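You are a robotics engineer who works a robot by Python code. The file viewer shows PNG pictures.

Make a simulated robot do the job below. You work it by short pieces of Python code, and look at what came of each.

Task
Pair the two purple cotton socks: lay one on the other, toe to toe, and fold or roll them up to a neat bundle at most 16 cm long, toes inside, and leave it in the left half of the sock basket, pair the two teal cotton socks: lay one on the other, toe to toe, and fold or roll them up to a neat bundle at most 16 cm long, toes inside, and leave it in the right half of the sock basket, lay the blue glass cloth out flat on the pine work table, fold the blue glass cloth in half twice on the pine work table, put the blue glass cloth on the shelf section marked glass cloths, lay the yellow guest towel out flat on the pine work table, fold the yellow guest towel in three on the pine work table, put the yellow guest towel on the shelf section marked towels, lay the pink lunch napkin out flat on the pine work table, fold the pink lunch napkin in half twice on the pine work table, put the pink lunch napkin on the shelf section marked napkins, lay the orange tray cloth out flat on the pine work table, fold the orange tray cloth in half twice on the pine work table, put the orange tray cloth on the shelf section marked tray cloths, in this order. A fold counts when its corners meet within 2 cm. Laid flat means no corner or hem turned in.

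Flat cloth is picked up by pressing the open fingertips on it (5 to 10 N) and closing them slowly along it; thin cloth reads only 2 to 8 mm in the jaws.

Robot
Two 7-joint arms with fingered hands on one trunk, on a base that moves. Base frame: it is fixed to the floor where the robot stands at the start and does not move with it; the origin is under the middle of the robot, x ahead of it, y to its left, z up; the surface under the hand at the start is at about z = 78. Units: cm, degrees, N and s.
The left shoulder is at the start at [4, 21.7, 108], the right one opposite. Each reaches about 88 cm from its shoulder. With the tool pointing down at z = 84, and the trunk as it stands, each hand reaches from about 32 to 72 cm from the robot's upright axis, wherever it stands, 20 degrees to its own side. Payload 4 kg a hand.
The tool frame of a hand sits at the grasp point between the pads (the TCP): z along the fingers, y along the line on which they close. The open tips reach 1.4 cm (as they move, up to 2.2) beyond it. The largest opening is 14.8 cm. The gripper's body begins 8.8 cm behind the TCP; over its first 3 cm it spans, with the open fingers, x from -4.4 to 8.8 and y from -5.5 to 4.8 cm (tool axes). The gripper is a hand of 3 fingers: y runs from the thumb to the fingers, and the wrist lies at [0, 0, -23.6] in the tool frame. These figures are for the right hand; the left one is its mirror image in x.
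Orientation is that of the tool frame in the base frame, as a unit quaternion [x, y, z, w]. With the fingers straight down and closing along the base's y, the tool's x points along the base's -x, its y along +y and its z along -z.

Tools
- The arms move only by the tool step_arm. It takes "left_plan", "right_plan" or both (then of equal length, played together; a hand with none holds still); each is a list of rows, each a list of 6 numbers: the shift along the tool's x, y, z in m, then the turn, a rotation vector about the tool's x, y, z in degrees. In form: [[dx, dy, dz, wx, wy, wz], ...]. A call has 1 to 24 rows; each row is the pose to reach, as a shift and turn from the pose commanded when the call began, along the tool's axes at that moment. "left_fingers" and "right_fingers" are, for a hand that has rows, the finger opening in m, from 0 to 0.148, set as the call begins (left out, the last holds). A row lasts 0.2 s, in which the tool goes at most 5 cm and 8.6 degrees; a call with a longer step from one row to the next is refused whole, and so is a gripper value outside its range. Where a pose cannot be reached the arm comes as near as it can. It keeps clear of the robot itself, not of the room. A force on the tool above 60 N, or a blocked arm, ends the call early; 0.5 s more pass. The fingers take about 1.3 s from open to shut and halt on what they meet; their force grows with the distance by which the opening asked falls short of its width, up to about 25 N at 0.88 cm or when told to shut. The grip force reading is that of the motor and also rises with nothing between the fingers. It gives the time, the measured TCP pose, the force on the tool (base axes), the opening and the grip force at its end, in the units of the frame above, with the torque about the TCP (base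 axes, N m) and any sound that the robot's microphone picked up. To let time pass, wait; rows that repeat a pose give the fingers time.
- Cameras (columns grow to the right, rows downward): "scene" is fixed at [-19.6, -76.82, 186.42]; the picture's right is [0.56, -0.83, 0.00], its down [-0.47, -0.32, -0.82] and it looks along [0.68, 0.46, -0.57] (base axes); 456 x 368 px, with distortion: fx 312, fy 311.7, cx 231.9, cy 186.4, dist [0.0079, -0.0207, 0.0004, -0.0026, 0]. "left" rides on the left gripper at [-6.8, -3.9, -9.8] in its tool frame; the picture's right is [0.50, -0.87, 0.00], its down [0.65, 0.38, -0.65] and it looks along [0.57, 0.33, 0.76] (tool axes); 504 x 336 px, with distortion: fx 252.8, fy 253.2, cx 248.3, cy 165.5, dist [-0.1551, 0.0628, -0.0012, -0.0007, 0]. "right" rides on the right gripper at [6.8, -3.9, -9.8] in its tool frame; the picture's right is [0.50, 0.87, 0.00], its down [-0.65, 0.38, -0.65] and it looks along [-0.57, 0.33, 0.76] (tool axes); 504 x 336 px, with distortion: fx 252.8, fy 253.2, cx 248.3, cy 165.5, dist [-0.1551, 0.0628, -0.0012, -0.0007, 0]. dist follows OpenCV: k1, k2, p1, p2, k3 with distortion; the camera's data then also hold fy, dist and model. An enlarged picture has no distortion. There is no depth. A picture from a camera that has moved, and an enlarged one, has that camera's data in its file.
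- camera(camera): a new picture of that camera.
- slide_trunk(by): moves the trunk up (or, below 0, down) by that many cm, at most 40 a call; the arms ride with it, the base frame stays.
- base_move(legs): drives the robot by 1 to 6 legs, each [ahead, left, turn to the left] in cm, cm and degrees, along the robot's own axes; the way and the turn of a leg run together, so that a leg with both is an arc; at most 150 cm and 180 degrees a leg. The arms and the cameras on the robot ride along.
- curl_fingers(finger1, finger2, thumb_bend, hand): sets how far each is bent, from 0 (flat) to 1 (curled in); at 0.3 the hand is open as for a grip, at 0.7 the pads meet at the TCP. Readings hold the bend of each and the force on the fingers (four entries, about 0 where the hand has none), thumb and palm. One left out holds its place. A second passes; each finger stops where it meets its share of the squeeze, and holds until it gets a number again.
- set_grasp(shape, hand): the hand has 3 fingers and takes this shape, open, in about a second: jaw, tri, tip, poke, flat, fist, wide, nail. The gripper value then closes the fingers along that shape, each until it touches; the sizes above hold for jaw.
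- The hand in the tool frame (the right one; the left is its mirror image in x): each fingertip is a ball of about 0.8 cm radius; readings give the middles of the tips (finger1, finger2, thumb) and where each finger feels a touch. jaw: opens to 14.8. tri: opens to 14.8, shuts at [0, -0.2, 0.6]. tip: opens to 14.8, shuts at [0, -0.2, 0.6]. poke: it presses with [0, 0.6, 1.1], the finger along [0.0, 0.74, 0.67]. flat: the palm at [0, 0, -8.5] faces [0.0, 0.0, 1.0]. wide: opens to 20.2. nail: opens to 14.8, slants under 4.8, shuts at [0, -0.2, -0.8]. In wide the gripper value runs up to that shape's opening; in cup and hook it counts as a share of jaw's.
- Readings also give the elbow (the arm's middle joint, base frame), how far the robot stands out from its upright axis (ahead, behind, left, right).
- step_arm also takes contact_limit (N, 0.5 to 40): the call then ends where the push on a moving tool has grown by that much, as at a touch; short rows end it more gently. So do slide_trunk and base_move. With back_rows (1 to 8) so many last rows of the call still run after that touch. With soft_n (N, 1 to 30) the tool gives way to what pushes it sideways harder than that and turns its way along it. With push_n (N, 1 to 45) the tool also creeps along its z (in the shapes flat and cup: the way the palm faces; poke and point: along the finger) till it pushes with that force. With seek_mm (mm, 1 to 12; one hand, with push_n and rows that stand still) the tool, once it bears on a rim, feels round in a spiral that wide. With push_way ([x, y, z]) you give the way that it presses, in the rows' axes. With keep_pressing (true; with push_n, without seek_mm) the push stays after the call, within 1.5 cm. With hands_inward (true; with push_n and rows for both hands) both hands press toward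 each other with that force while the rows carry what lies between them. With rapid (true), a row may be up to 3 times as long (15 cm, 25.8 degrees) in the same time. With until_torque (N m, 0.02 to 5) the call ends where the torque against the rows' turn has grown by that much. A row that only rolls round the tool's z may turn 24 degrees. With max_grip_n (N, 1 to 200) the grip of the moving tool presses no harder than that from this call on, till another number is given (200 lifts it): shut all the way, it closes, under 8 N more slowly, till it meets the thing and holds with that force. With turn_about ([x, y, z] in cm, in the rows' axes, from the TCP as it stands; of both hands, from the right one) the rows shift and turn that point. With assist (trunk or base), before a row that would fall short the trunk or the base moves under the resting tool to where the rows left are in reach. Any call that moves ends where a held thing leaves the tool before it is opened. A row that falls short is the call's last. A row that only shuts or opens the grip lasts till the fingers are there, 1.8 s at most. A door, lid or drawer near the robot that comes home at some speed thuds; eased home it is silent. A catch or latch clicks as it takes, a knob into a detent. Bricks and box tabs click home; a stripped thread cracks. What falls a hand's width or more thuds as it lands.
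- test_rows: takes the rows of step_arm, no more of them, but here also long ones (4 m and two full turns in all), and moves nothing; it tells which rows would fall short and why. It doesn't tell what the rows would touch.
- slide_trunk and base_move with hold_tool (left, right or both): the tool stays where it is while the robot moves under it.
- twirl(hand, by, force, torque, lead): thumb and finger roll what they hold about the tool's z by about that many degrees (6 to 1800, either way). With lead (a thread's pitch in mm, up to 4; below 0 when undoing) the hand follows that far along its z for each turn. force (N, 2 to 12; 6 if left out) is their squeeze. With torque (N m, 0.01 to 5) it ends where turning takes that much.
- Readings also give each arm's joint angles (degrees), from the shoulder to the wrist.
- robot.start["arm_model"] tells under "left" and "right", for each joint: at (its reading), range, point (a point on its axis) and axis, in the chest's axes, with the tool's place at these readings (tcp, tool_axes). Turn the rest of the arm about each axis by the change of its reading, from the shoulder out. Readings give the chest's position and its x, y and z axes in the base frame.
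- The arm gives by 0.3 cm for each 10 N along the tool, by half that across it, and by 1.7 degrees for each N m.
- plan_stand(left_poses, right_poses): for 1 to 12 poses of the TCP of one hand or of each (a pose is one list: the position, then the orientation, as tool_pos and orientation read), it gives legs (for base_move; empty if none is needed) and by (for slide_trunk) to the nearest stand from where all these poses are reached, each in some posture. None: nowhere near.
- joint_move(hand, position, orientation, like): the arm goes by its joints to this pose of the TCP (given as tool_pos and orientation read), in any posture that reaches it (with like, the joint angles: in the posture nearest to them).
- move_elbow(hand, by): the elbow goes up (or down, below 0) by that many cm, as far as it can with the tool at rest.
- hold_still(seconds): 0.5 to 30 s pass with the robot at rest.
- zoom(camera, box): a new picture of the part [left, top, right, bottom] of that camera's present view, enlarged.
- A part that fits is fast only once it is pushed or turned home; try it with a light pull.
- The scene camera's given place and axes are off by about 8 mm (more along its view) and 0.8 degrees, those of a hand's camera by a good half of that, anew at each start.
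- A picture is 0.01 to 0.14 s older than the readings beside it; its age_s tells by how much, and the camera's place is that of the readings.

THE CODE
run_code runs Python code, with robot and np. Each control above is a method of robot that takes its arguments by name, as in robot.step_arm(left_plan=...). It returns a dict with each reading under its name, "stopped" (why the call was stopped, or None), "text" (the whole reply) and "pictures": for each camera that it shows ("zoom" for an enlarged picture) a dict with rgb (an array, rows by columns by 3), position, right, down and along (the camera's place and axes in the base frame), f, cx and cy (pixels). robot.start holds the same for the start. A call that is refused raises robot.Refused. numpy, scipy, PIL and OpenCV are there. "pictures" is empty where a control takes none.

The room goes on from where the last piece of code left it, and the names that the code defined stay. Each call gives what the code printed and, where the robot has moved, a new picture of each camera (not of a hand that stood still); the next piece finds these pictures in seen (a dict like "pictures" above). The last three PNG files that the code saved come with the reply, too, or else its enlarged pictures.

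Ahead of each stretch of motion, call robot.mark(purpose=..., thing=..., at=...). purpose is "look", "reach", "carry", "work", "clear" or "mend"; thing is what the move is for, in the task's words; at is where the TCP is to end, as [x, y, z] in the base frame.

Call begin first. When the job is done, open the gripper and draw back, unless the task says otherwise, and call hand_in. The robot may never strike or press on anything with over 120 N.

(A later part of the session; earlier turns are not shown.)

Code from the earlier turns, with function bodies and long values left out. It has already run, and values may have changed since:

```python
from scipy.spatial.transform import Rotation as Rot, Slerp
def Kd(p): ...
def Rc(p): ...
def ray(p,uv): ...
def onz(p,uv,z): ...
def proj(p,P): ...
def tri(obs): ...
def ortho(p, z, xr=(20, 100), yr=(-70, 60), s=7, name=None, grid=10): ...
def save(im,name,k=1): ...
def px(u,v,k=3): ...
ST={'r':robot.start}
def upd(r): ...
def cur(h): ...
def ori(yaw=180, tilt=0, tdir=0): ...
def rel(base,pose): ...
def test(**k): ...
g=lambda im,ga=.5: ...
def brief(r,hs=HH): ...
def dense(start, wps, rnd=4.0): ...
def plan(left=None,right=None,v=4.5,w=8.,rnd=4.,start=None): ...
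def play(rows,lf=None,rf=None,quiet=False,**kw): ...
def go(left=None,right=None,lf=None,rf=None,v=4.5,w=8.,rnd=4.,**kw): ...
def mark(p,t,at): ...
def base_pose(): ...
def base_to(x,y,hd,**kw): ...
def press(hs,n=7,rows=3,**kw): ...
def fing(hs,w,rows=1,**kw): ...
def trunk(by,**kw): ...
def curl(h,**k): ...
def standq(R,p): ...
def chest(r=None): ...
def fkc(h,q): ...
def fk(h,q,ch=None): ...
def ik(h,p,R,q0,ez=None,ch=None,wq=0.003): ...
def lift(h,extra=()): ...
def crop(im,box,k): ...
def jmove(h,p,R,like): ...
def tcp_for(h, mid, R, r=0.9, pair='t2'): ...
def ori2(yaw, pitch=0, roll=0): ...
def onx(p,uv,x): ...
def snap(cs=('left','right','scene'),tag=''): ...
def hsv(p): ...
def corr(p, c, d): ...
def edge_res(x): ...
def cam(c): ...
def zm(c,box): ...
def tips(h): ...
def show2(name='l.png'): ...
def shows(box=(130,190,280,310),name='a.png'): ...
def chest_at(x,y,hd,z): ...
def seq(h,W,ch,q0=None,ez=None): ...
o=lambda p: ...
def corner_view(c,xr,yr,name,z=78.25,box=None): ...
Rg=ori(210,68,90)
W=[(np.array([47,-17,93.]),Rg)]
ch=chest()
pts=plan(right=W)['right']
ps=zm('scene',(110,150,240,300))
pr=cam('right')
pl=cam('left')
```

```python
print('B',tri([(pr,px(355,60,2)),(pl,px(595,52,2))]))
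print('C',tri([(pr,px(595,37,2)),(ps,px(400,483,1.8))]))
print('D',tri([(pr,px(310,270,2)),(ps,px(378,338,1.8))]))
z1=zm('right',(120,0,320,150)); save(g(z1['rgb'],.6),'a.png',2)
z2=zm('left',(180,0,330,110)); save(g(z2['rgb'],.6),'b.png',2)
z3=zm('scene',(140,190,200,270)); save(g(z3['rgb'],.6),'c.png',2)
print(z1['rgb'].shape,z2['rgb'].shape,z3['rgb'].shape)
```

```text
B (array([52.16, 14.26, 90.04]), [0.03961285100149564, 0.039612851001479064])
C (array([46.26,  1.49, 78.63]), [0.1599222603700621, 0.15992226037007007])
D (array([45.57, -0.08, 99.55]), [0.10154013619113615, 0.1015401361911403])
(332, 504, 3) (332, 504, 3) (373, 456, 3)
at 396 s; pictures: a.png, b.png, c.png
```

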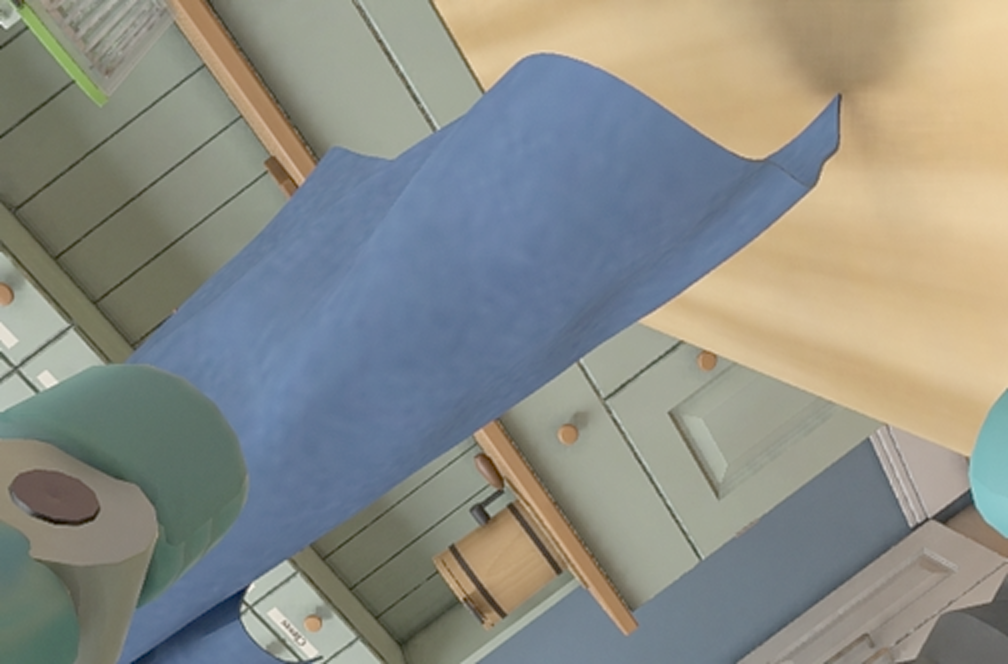

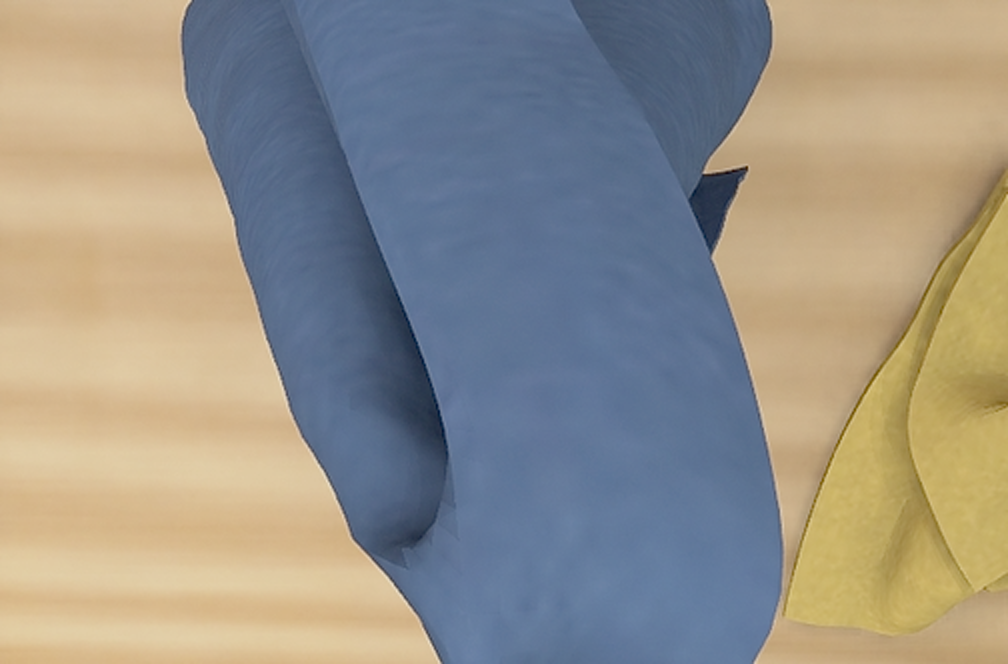

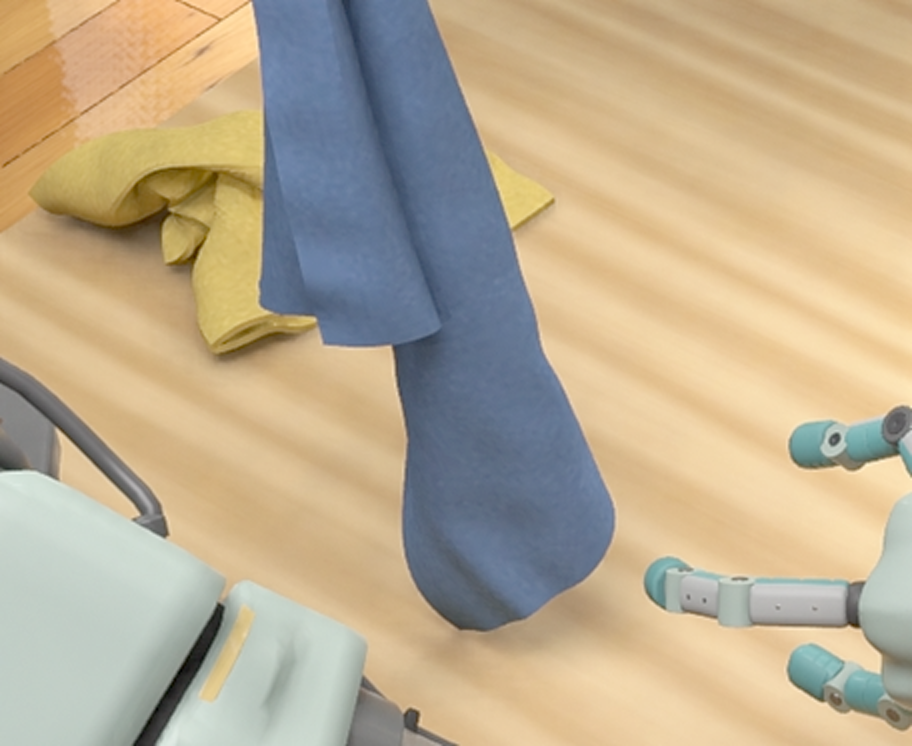

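```python
mark('mend','blue glass cloth',cur('left')[0])
n=14; s=(1-np.cos(np.pi*np.arange(1,n+1)/n))/2*160
rows=[[0,0,0,0,0,float(a)] for a in s]
r=upd(robot.step_arm(left_plan=rows)); brief(r,['left'])
ps=zm('scene',(140,190,210,280)); save(g(ps['rgb'],.7),'a.png',1.8)
pr=cam('right'); save(g(pr['rgb'],.7),'b.png',2)
pl=cam('left'); save(g(pl['rgb'],.7),'c.png',2)
```

```text
L p [50.08, 5.29, 130.69] F [-0.4, 0.6, -0.9] w 0.04 g 0.1 q [122, 14, -97, 82, -99, 117, -12] el [36, 30, 151]
at 400 s; pictures: scene, left, a.png, b.png, c.png
```

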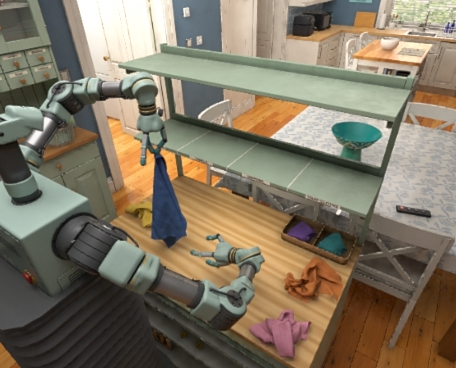

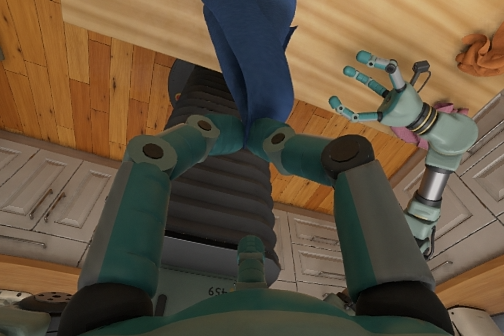

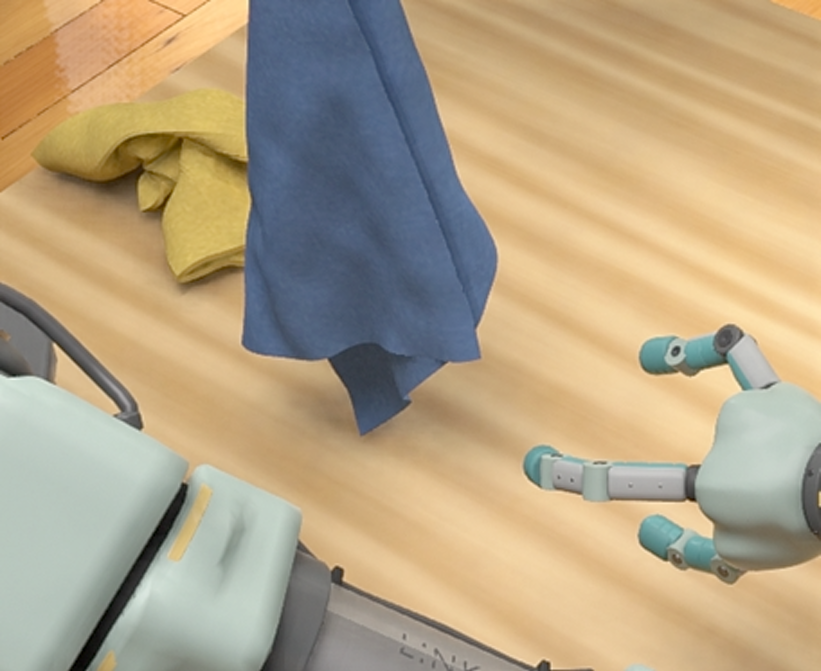

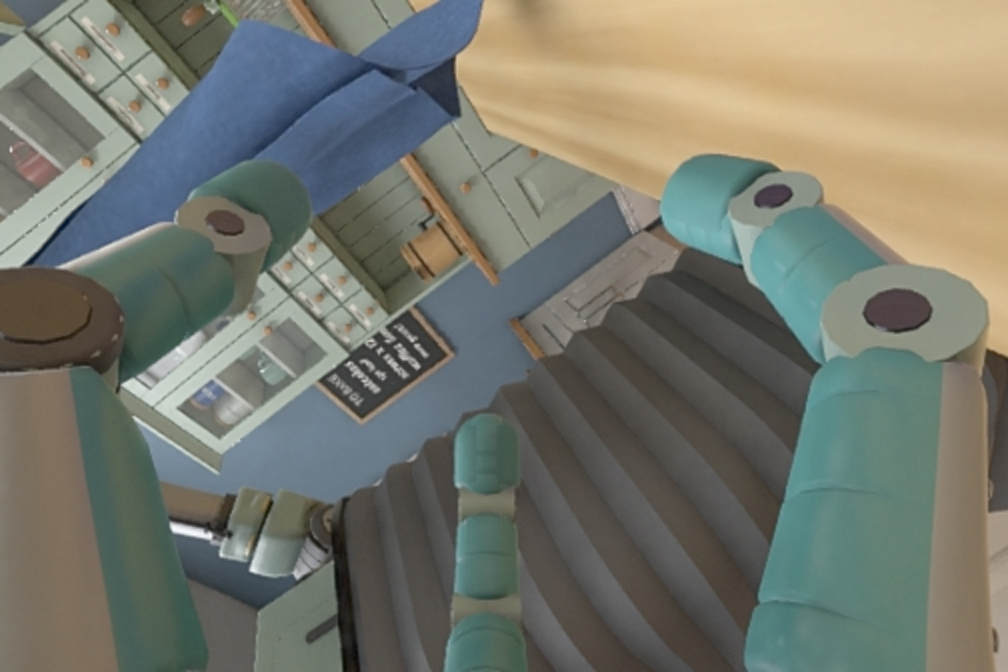

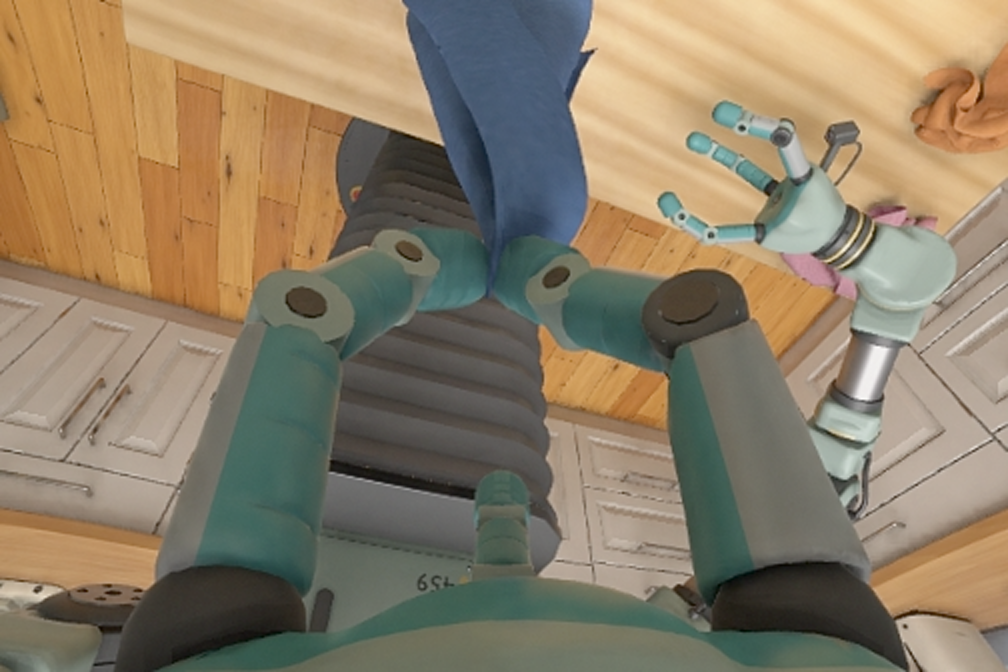

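```python
ps=zm('scene',(140,190,210,280)); save(g(ps['rgb'],.7),'a.png',1.8)
pr=zm('right',(60,0,290,150)); save(g(pr['rgb'],.6),'b.png',2)
pl=zm('left',(150,0,390,170)); save(g(pl['rgb'],.6),'c.png',2)
```

```text
at 401 s; pictures: a.png, b.png, c.png
```

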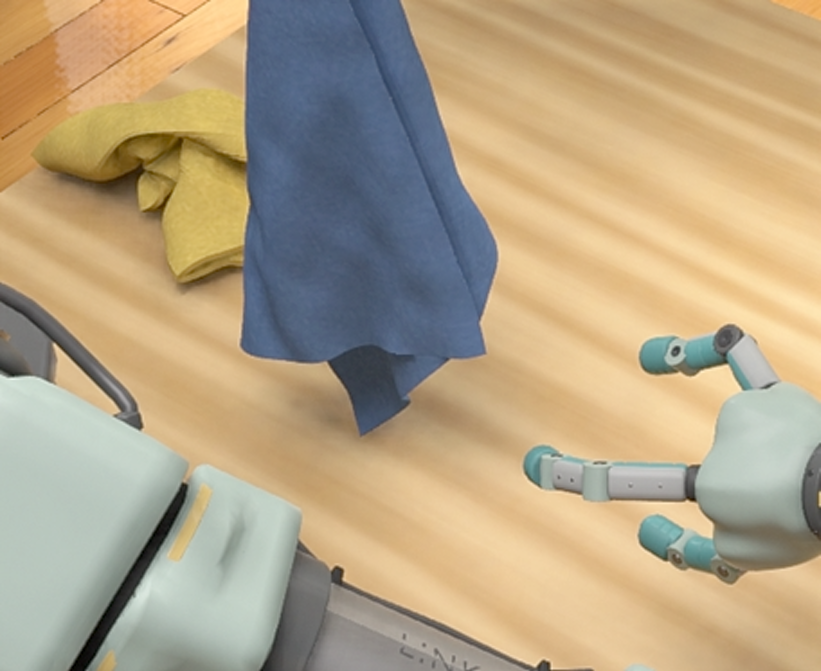

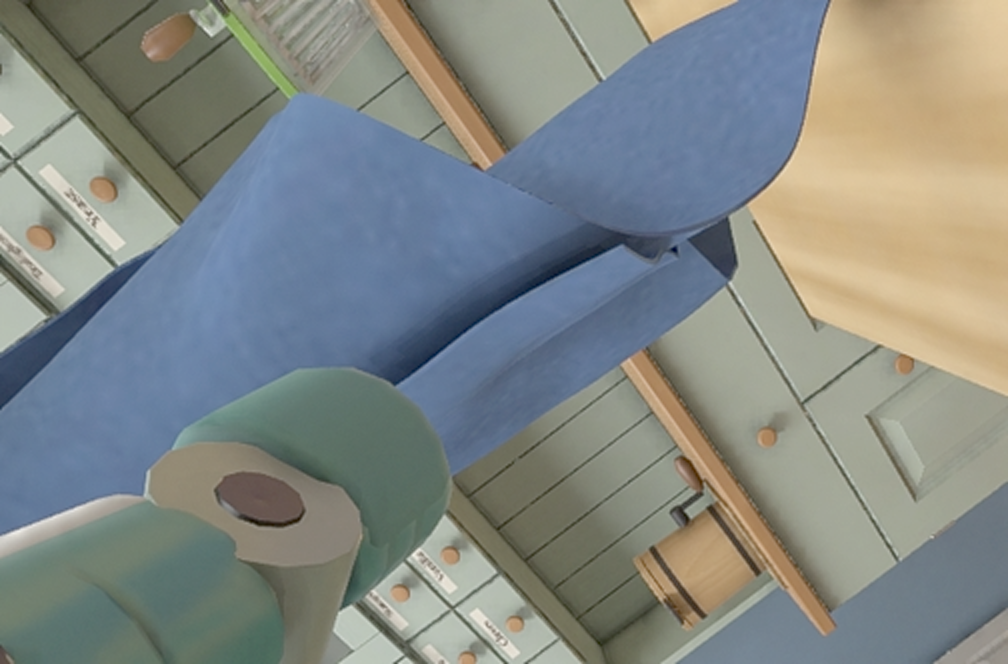

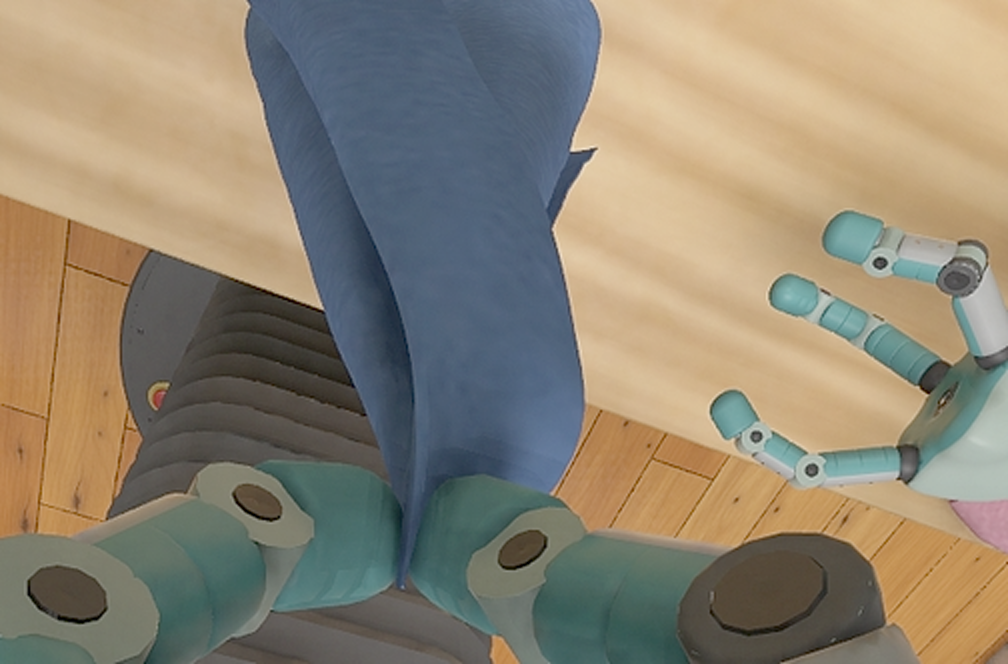

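```python
B=tri([(pr,px(300,95,2)),(pl,px(596,149,2)),(ps,px(485,353,1.8))]); print('B',B)
print('e1',tri([(pr,px(490,168,2)),(ps,px(440,357,1.8))]))
z=zm('scene',(130,130,175,175)); save(g(z['rgb'],.6),'a.png',2)
z=zm('left',(215,105,285,165)); save(g(z['rgb'],.5),'b.png',1.6)
print(tips('left'))
```

```text
B (array([52.1 , -4.06, 92.7 ]), [3.719548210179209, 1.5439079476912352, 2.5089935714152714])
e1 (array([51.23, -0.96, 90.83]), [2.0407430271689817, 2.0407430271689893])
[[ 50.03   6.51 130.21]
 [ 41.2    2.19 130.71]
 [ 50.39   4.98 130.28]]
at 401 s; pictures: a.png, b.png
```

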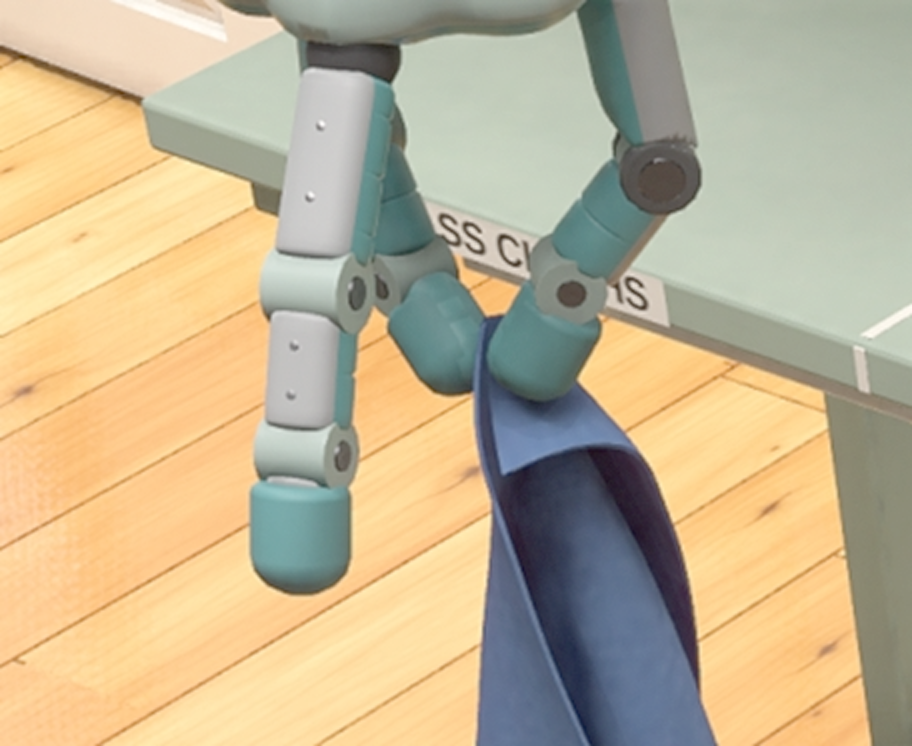

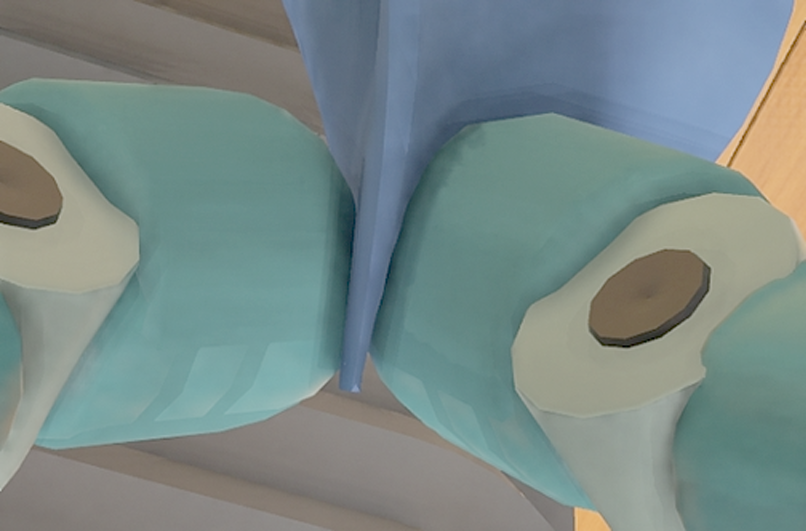

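```python
B,e=tri([(pl,px(596,149,2)),(ps,px(485,353,1.8))]); print('B',B,e, proj(pr,B[None])*2)
print(tri([(pl,px(596,149,2)),(ps,px(485,353,1.8)),(pr,px(622,245,2))]))
print('lobe',tri([(ps,px(497,255,1.8)),(pr,px(300,95,2))]))
print('hem pts scene->', [proj(pr,np.array([B+t*(np.array([50.2,5.7,130])-B)]))*2 for t in (.1,.2)])
```

```text
B [50.39 -3.97 90.79] [0.013702989341345445, 0.013702989341346119] [[626.   245.15]]
(array([50.41, -3.97, 90.84]), [0.027775864483016506, 0.040796259332501084, 0.05130857082629631])
lobe (array([55.34, -1.51, 94.04]), [0.5100362163511545, 0.510036216351179])
hem pts scene-> [array([[474.6 , 352.15]]), array([[334.63, 451.08]])]
at 401 s; pictures: none, as the robot has not moved
```

```python
B=np.array([50.41,-3.97,90.84])
for a,b in [((395,355),(655,262)),((365,345),(680,240)),((245,350),(730,280)),((320,361),(700,255)),((440,357),(640,255))]:
    print(a,b,tri([(ps,px(*a,1.8)),(pr,px(*b,2))]))
for a,b in [((570,152),(440,357)),((570,152),(420,356)),((548,228),(455,270))]:
    print(a,b,tri([(pl,px(*a,2)),(ps,px(*b,1.8))]))
# hem above the corner
for a in [(470,300),(455,262),(440,230)]:
    best=min([(tri([(ps,px(*a,1.8)),(pr,px(*b,2))]),b) for b in [(622-t*222,245+t*140-12*np.sin(np.pi*t)) for t in np.linspace(0,1,21)]],key=lambda s:s[0][1][0]); print(a,best)
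```

```text
(395, 355) (655, 262) (array([48.71,  1.55, 89.62]), [0.35137405091845403, 0.35137405091845747])
(365, 345) (680, 240) (array([48.65,  4.19, 88.62]), [0.0088844654165951, 0.008884465416599343])
(245, 350) (730, 280) (array([45.55, 11.49, 86.86]), [0.08058880795829308, 0.08058880795827943])
(320, 361) (700, 255) (array([47.29,  6.62, 87.71]), [0.39933374763680646, 0.39933374763684026])
(440, 357) (640, 255) (array([49.51, -1.32, 90.2 ]), [0.28137700108978286, 0.28137700108976177])
(570, 152) (440, 357) (array([49.3 , -2.37, 90.74]), [0.6733383188540525, 0.6733383188540598])
(570, 152) (420, 356) (array([48.93, -1.94, 91.08]), [1.2254278094493722, 1.2254278094493827])
(548, 228) (455, 270) (array([48.65, -2.61, 97.68]), [1.2254746612472405, 1.2254746612472363])
(470, 300) ((array([50.74, -3.06, 94.28]), [0.03589266388345752, 0.03589266388347165]), (np.float64(477.7), np.float64(325.30792170973956)))
(455, 262) ((array([50.74, -2.18, 96.59]), [0.11339975359078278, 0.1133997535907711]), (np.float64(400.0), np.float64(385.0)))
(440, 230) ((array([51.06, -0.49, 97.22]), [0.7500814139584443, 0.7500814139584464]), (np.float64(400.0), np.float64(385.0)))
at 401 s; pictures: none, as the robot has not moved
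```

```python
Rg=Rot.from_euler('z',10,degrees=True)*ori(210,68,90)
G=np.array([49.9,-1.6,92.4])
pt=tcp_for('right',G,Rg,r=.9,pair='t2'); print(pt)
mark('mend','blue glass cloth',pt)
curl('right',finger1=.3,finger2=.6,thumb_bend=.6)
d=np.array([-np.sin(np.radians(10)),np.cos(np.radians(10)),0])
go(right=[(pt-7*d+[0,0,.5],Rg),(pt,Rg)],v=3)
print(tips('right'))
ps=zm('scene',(140,190,210,280)); save(g(ps['rgb'],.7),'a.png',1.8)
pr=cam('right'); save(g(pr['rgb'],.7),'b.png',2)
pl=zm('left',(150,0,390,170)); save(g(pl['rgb'],.6),'c.png',2)
```

```text
[50.01 -2.22 92.17]
right bend [0.36, 0.6, 0.59] tips [[6.14, 3.53, 0.7], [-2.33, 1.32, 0.67], [0.03, -2.72, 0.5]] w 7.16 g 0.1 ff [0.1, 0.0, 0.1, 0.1, 0.1, 0.0] F [0.3, -0.3, -0.6] None
R p [49.8, -2.14, 92.11] F [-0.1, 0.2, -0.9] w 8.33 g 0.1 q [42, 30, -57, 70, -82, 79, -55] el [29, -36, 108]
[[50.29 -4.66 84.33]
 [47.32 -1.48 93.09]
 [51.95 -0.76 93.16]]
at 406 s; pictures: scene, right, a.png, b.png, c.png
```

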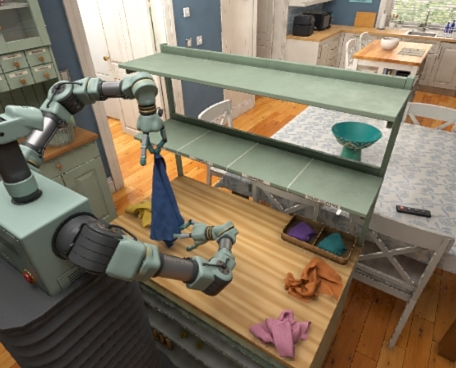

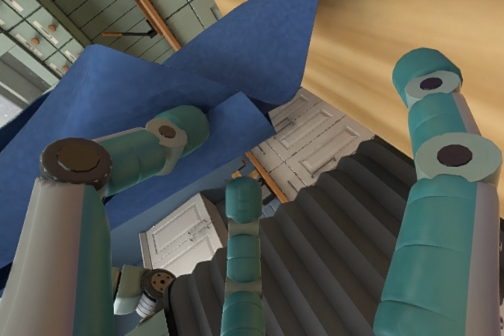

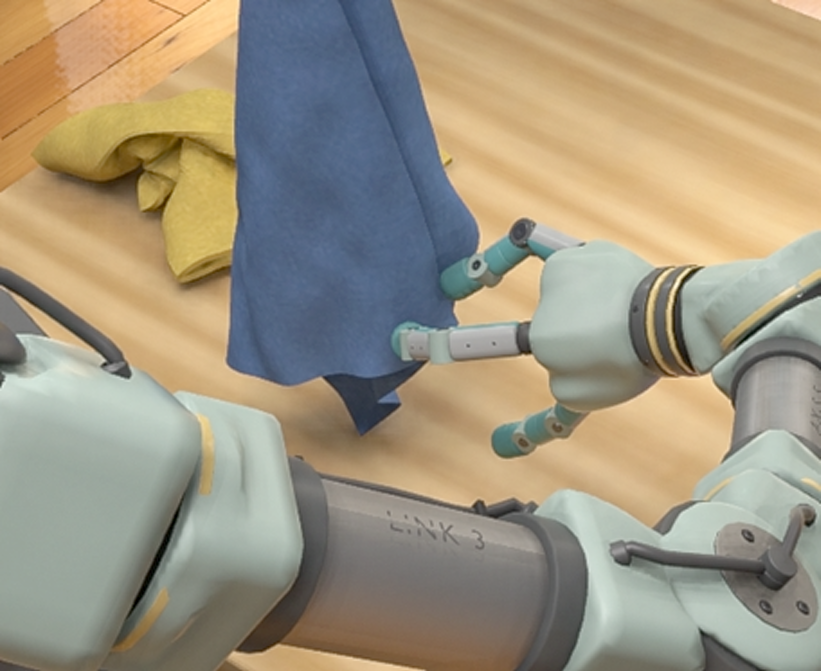

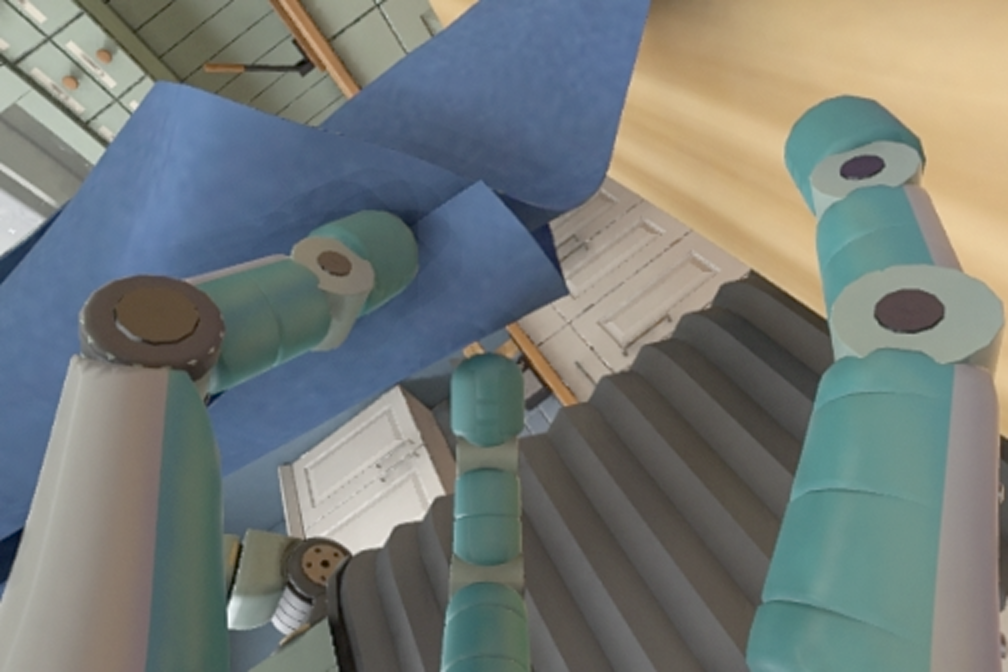

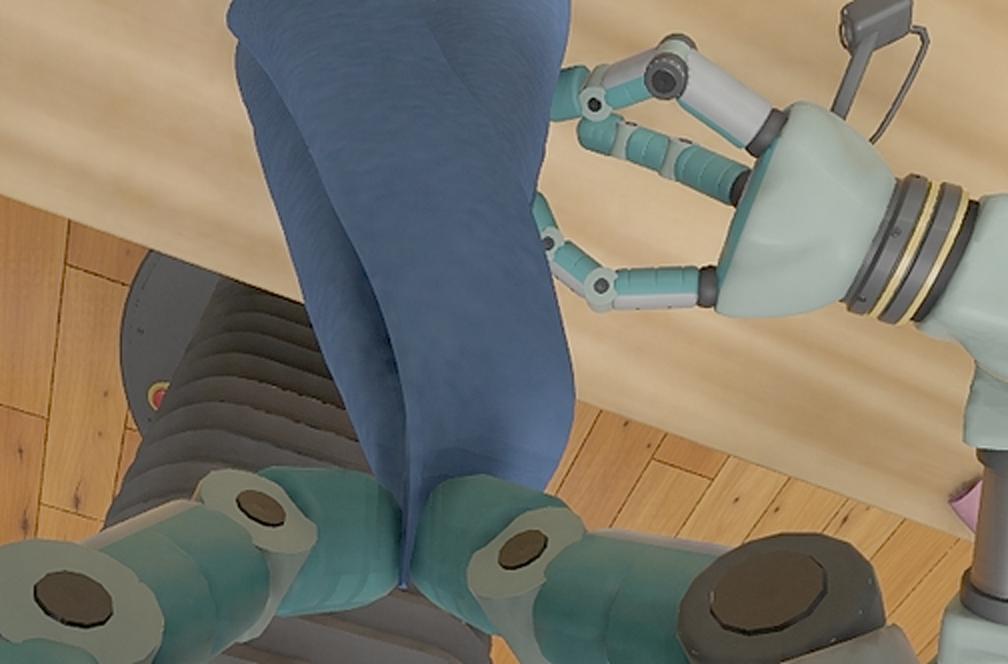

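```python
ps=zm('scene',(165,220,205,260)); save(g(ps['rgb'],.7),'a.png',1.8)
pr=zm('right',(130,50,330,220)); save(g(pr['rgb'],.6),'b.png',1.8)
```

```text
at 406 s; pictures: a.png, b.png
```

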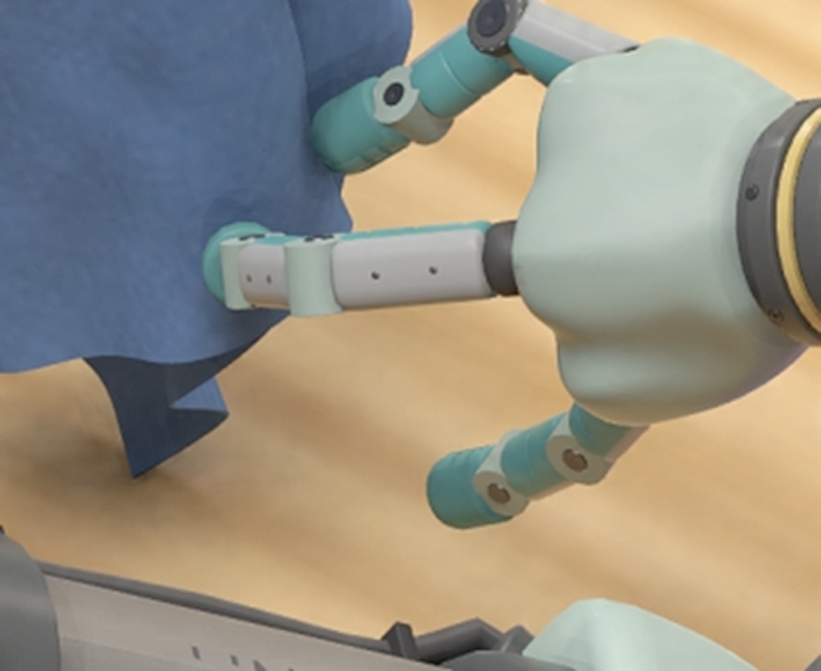

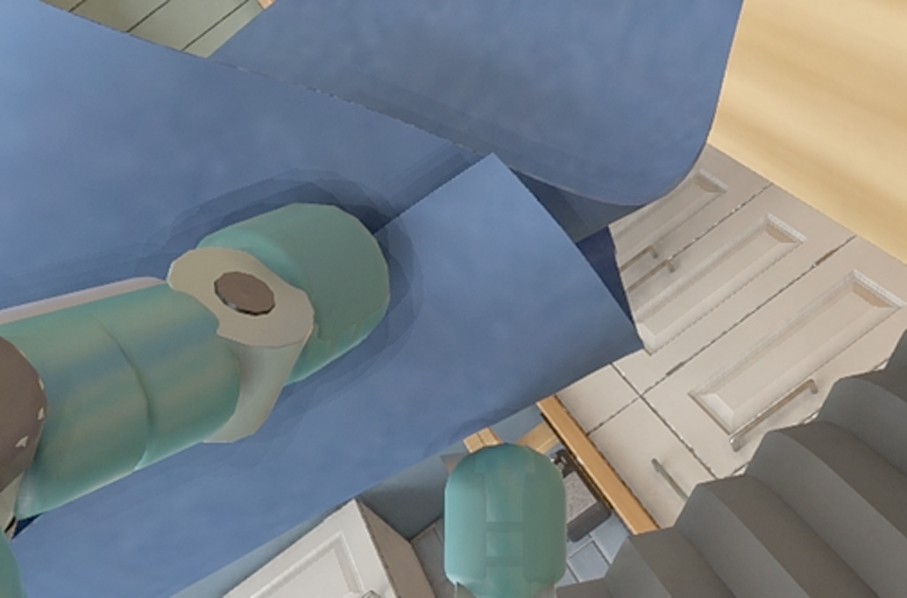

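```python
def best(pa,a,pb,poly,ka=1.8,kb=1.8,n=40):
    poly=np.array(poly,float); c=[poly[i]+t*(poly[i+1]-poly[i]) for i in range(len(poly)-1) for t in np.linspace(0,1,n)]
    o=min([(tri([(pa,px(*a,ka)),(pb,px(*b,kb))]),b) for b in c],key=lambda s:s[0][1][0]); return o[0][0].round(2),round(o[0][1][0],2),o[1].round(0)
hem=[(0,480),(385,222),(492,153)]; low=[(492,153),(560,225),(640,348)]
for a in [(352,225),(342,190),(310,120),(292,20)]: print(a,best(ps,a,pr,hem))
for a in [(288,312),(230,350),(160,364),(85,357)]: print(a,best(ps,a,pr,low))
print(proj(ps,tips('right'))*1.8,proj(pr,tips('right'))*1.8)
rr=ray(pr,px(492,153,1.8))[0]
for d in (12,13,14,15,16,17): X=pr['position']+rr*d; print(d,X,proj(ps,X[None])*1.8)
```

```text
(352, 225) (array([51.74, -0.75, 90.57]), 0.1, array([492., 153.]))
(342, 190) (array([51.77, -0.53, 91.54]), 0.01, array([437., 188.]))
(310, 120) (array([51.59,  0.07, 93.81]), 0.03, array([306., 275.]))
(292, 20) (array([51.67,  0.25, 97.14]), 0.02, array([118., 401.]))
(288, 312) (array([48.47, -1.38, 90.3 ]), 0.0, array([619., 316.]))
(230, 350) (array([46.87, -0.76, 90.05]), 0.08, array([640., 348.]))
(160, 364) (array([45.61,  0.52, 89.83]), 0.0, array([640., 348.]))
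(85, 357) (array([44.98,  2.61, 89.48]), 0.0, array([613., 307.]))
[[454.09 480.69]
 [247.54 261.04]
 [346.08 143.2 ]] [[1117.14   47.87]
 [ 512.91  461.94]
 [ 339.6   255.43]]
12 [51.86 -0.84 90.66] [[356.83 216.59]]
13 [51.37  0.02 90.52] [[320.27 219.51]]
14 [50.87  0.88 90.38] [[283.79 222.42]]
15 [50.37  1.73 90.24] [[247.38 225.32]]
16 [49.88  2.59 90.1 ] [[211.04 228.22]]
17 [49.38  3.44 89.96] [[174.77 231.12]]
at 406 s; pictures: none, as the robot has not moved
```

```python
p0,R0=cur('right')
pb=p0-5.5*d+[.3,0,0]
mark('mend','blue glass cloth',pb)
go(right=[(pb,Rg)],v=2.5)
print(tips('right'))
```

```text
R p [36.54, -16.88, 79.58] F [-3.0, -0.8, 10.4] w 0.06 g 4.7 q [22, 44, -56, 68, -76, 80, -84] el [18, -43, 106]
STOPPED stopped in row 13 (right hand): the force on the tool passed its limit at 63 N (the readings are from after the stop); the commanded pose is now the measured one
[[ 37.22 -16.05  80.18]
 [ 33.99 -16.23  80.37]
 [ 38.6  -15.41  80.7 ]]
at 409 s; hardest force stop 63 N; pictures: scene, right, left
```

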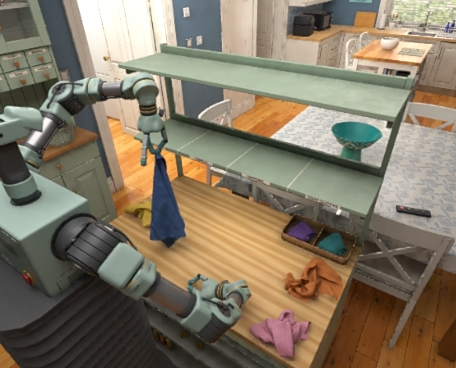

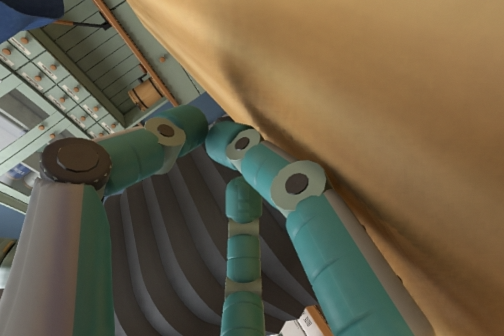

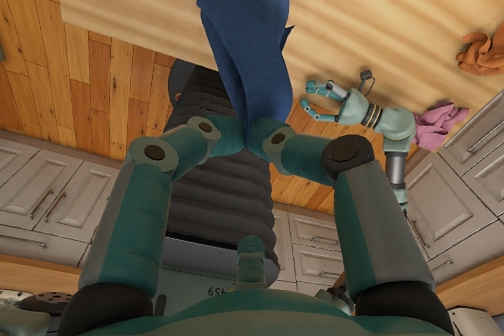

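```python
ps=zm('scene',(160,215,205,260)); save(g(ps['rgb'],.7),'a.png',1.8)
pr=zm('right',(110,20,330,200)); save(g(pr['rgb'],.6),'b.png',1.8)
pl=zm('left',(220,0,360,100)); save(g(pl['rgb'],.6),'c.png',1.8)
```

```text
at 413 s; pictures: a.png, b.png, c.png
```

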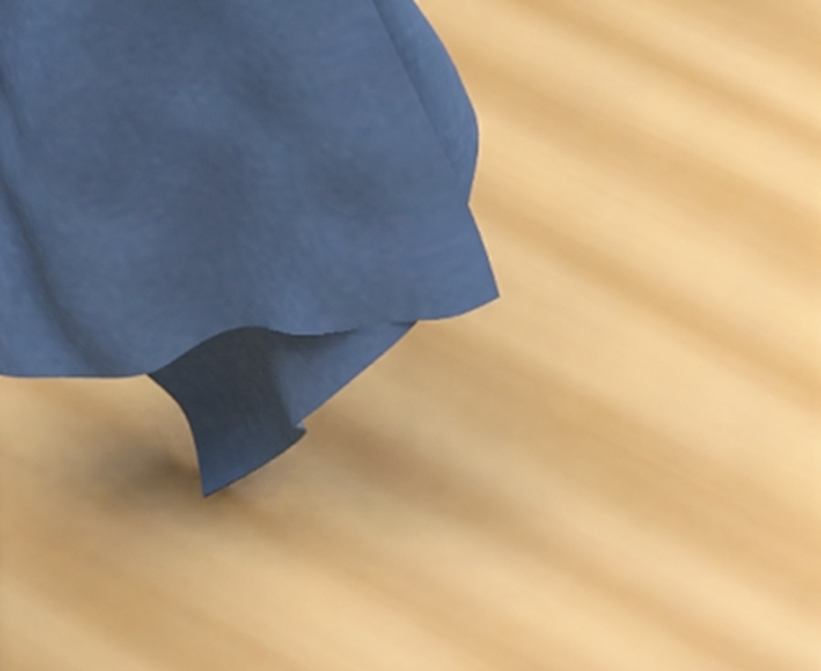

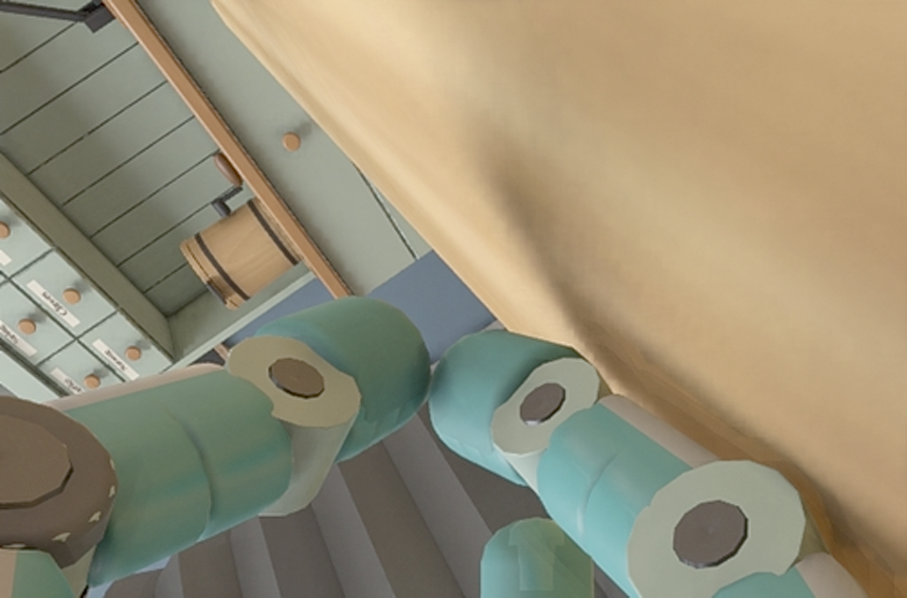

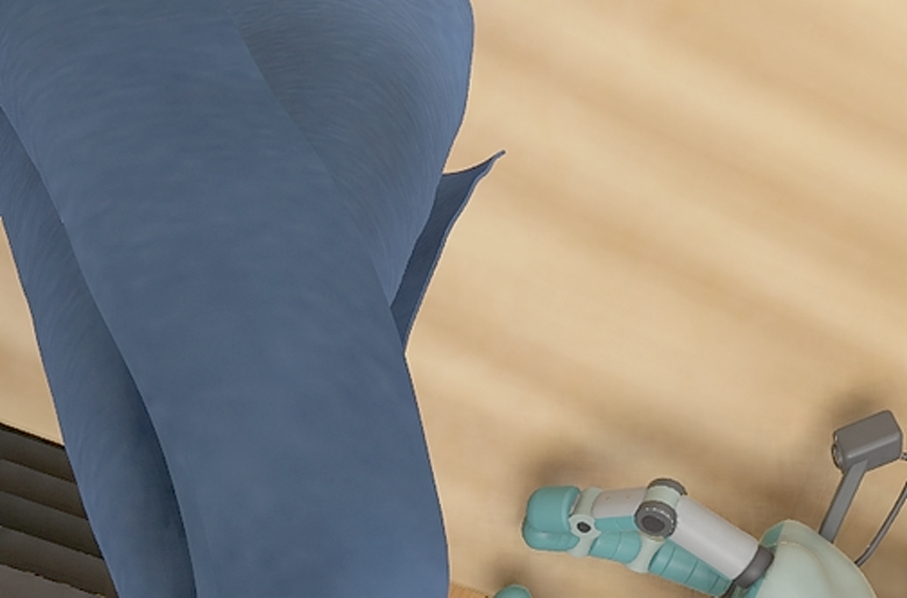

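```python
_play0=play
def guard(rows):
    for h,v in rows.items():
        sx=1 if h=='right' else -1
        T=np.array(ST['r'][h+'_fingertips']); p0_,R0_=cur(h)
        body=np.array([[6.8*sx,-3.9,-9.8],[4.4,4.8,-10],[-4.4,4.8,-10],[0,-5.5,-10],[0,0,-23.6]])
        z0=min((p0_+R0_.apply(body))[:,2].min(),81.)
        for p_,R_ in v:
            assert 30<p_[0]<97 and -75<p_[1]<52 and 79.0<p_[2]<145, ('TCP outside the work space',h,p_)
            assert (p_+R_.apply(T))[:,2].min()>78.3, ('tip in the table',h,p_)
            assert (p_+R_.apply(body))[:,2].min()>=z0-.2, ('hand body in the table',h,p_)
def play(rows,lf=None,rf=None,quiet=False,**kw):
    guard(rows); return _play0(rows,lf,rf,quiet,**kw)
Bn,eB=tri([(ps,px(498,296,1.8)),(pl,px(505,152,1.8))]); print(Bn,eB)
for a_,b_ in [((418,321),[(505,152),(470,170),(442,175)]),((470,206),[(505,152),(450,235),(405,350)]),((450,150),[(505,152),(450,235),(405,350)]),((400,50),[(505,152),(450,235),(405,350)])]:
    print(a_,best(ps,a_,pl,b_))
p0,R0=cur('right')
Rg=Rot.from_euler('z',15,degrees=True)*ori(210,68,90)
pre=np.array([Bn[0]+1.2,Bn[1]-6.5,93.])
mark('mend','blue glass cloth',pre)
a=lift('right'); b=plan(right=[(p0+[1,0,10],R0),(pre,Rg)],start={'right':a['right'][-1]},v=3.5)
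play({'right':a['right']+b['right']})
print(tips('right'),ST['r']['right_bend'])
```

```text
[52.23 -4.13 90.84] [0.1410287877170097, 0.1410287877170006]
(418, 321) (array([50.72, -2.49, 90.28]), 0.03, array([442., 175.]))
(470, 206) (array([52.5 , -3.35, 93.84]), 0.05, array([505., 152.]))
(450, 150) (array([52.59, -2.85, 95.72]), 0.01, array([504., 154.]))
(400, 50) (array([52.18, -1.82, 99.34]), 0.0, array([484., 184.]))
R p [53.88, -10.59, 93.25] F [-0.1, 0.3, -0.1] w 0.36 g 0.0 q [52, 28, -63, 43, -80, 104, -82] el [33, -34, 112]
[[ 54.71  -9.6   92.91]
 [ 51.37 -10.14  94.28]
 [ 55.94  -9.1   94.33]] [0.71, 0.6, 0.6]
at 417 s; pictures: scene, right, left
```

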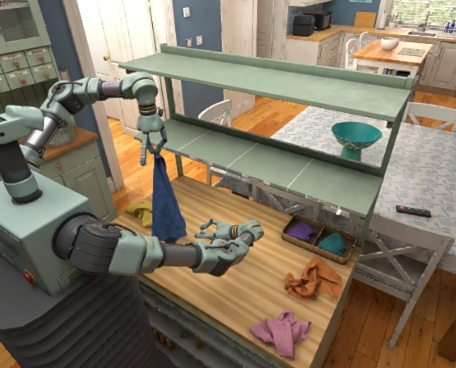

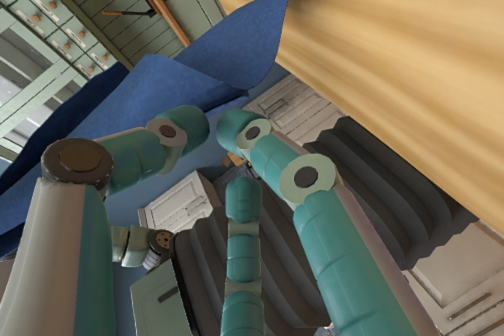

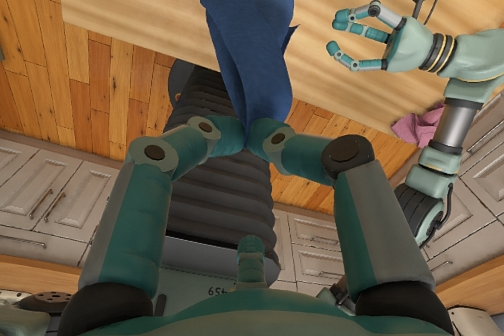

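```python
curl('right',finger1=.35,finger2=.57,thumb_bend=.57)
ps=zm('scene',(160,215,205,260)); save(g(ps['rgb'],.7),'a.png',1.8)
pr=zm('right',(110,20,330,200)); save(g(pr['rgb'],.6),'b.png',1.8)
pl=zm('left',(220,0,360,100)); save(g(pl['rgb'],.6),'c.png',1.8)
```

```text
right bend [0.61, 0.56, 0.56] tips [[1.79, 0.96, 1.12], [-2.9, 1.66, 0.6], [-0.07, -3.41, 0.57]] w 3.28 g 0.0 ff [0.0, 0.1, 0.0, 0.0, 0.1, 0.0] F [-0.4, -0.2, 0.8] None
at 418 s; pictures: scene, right, a.png, b.png, c.png
```

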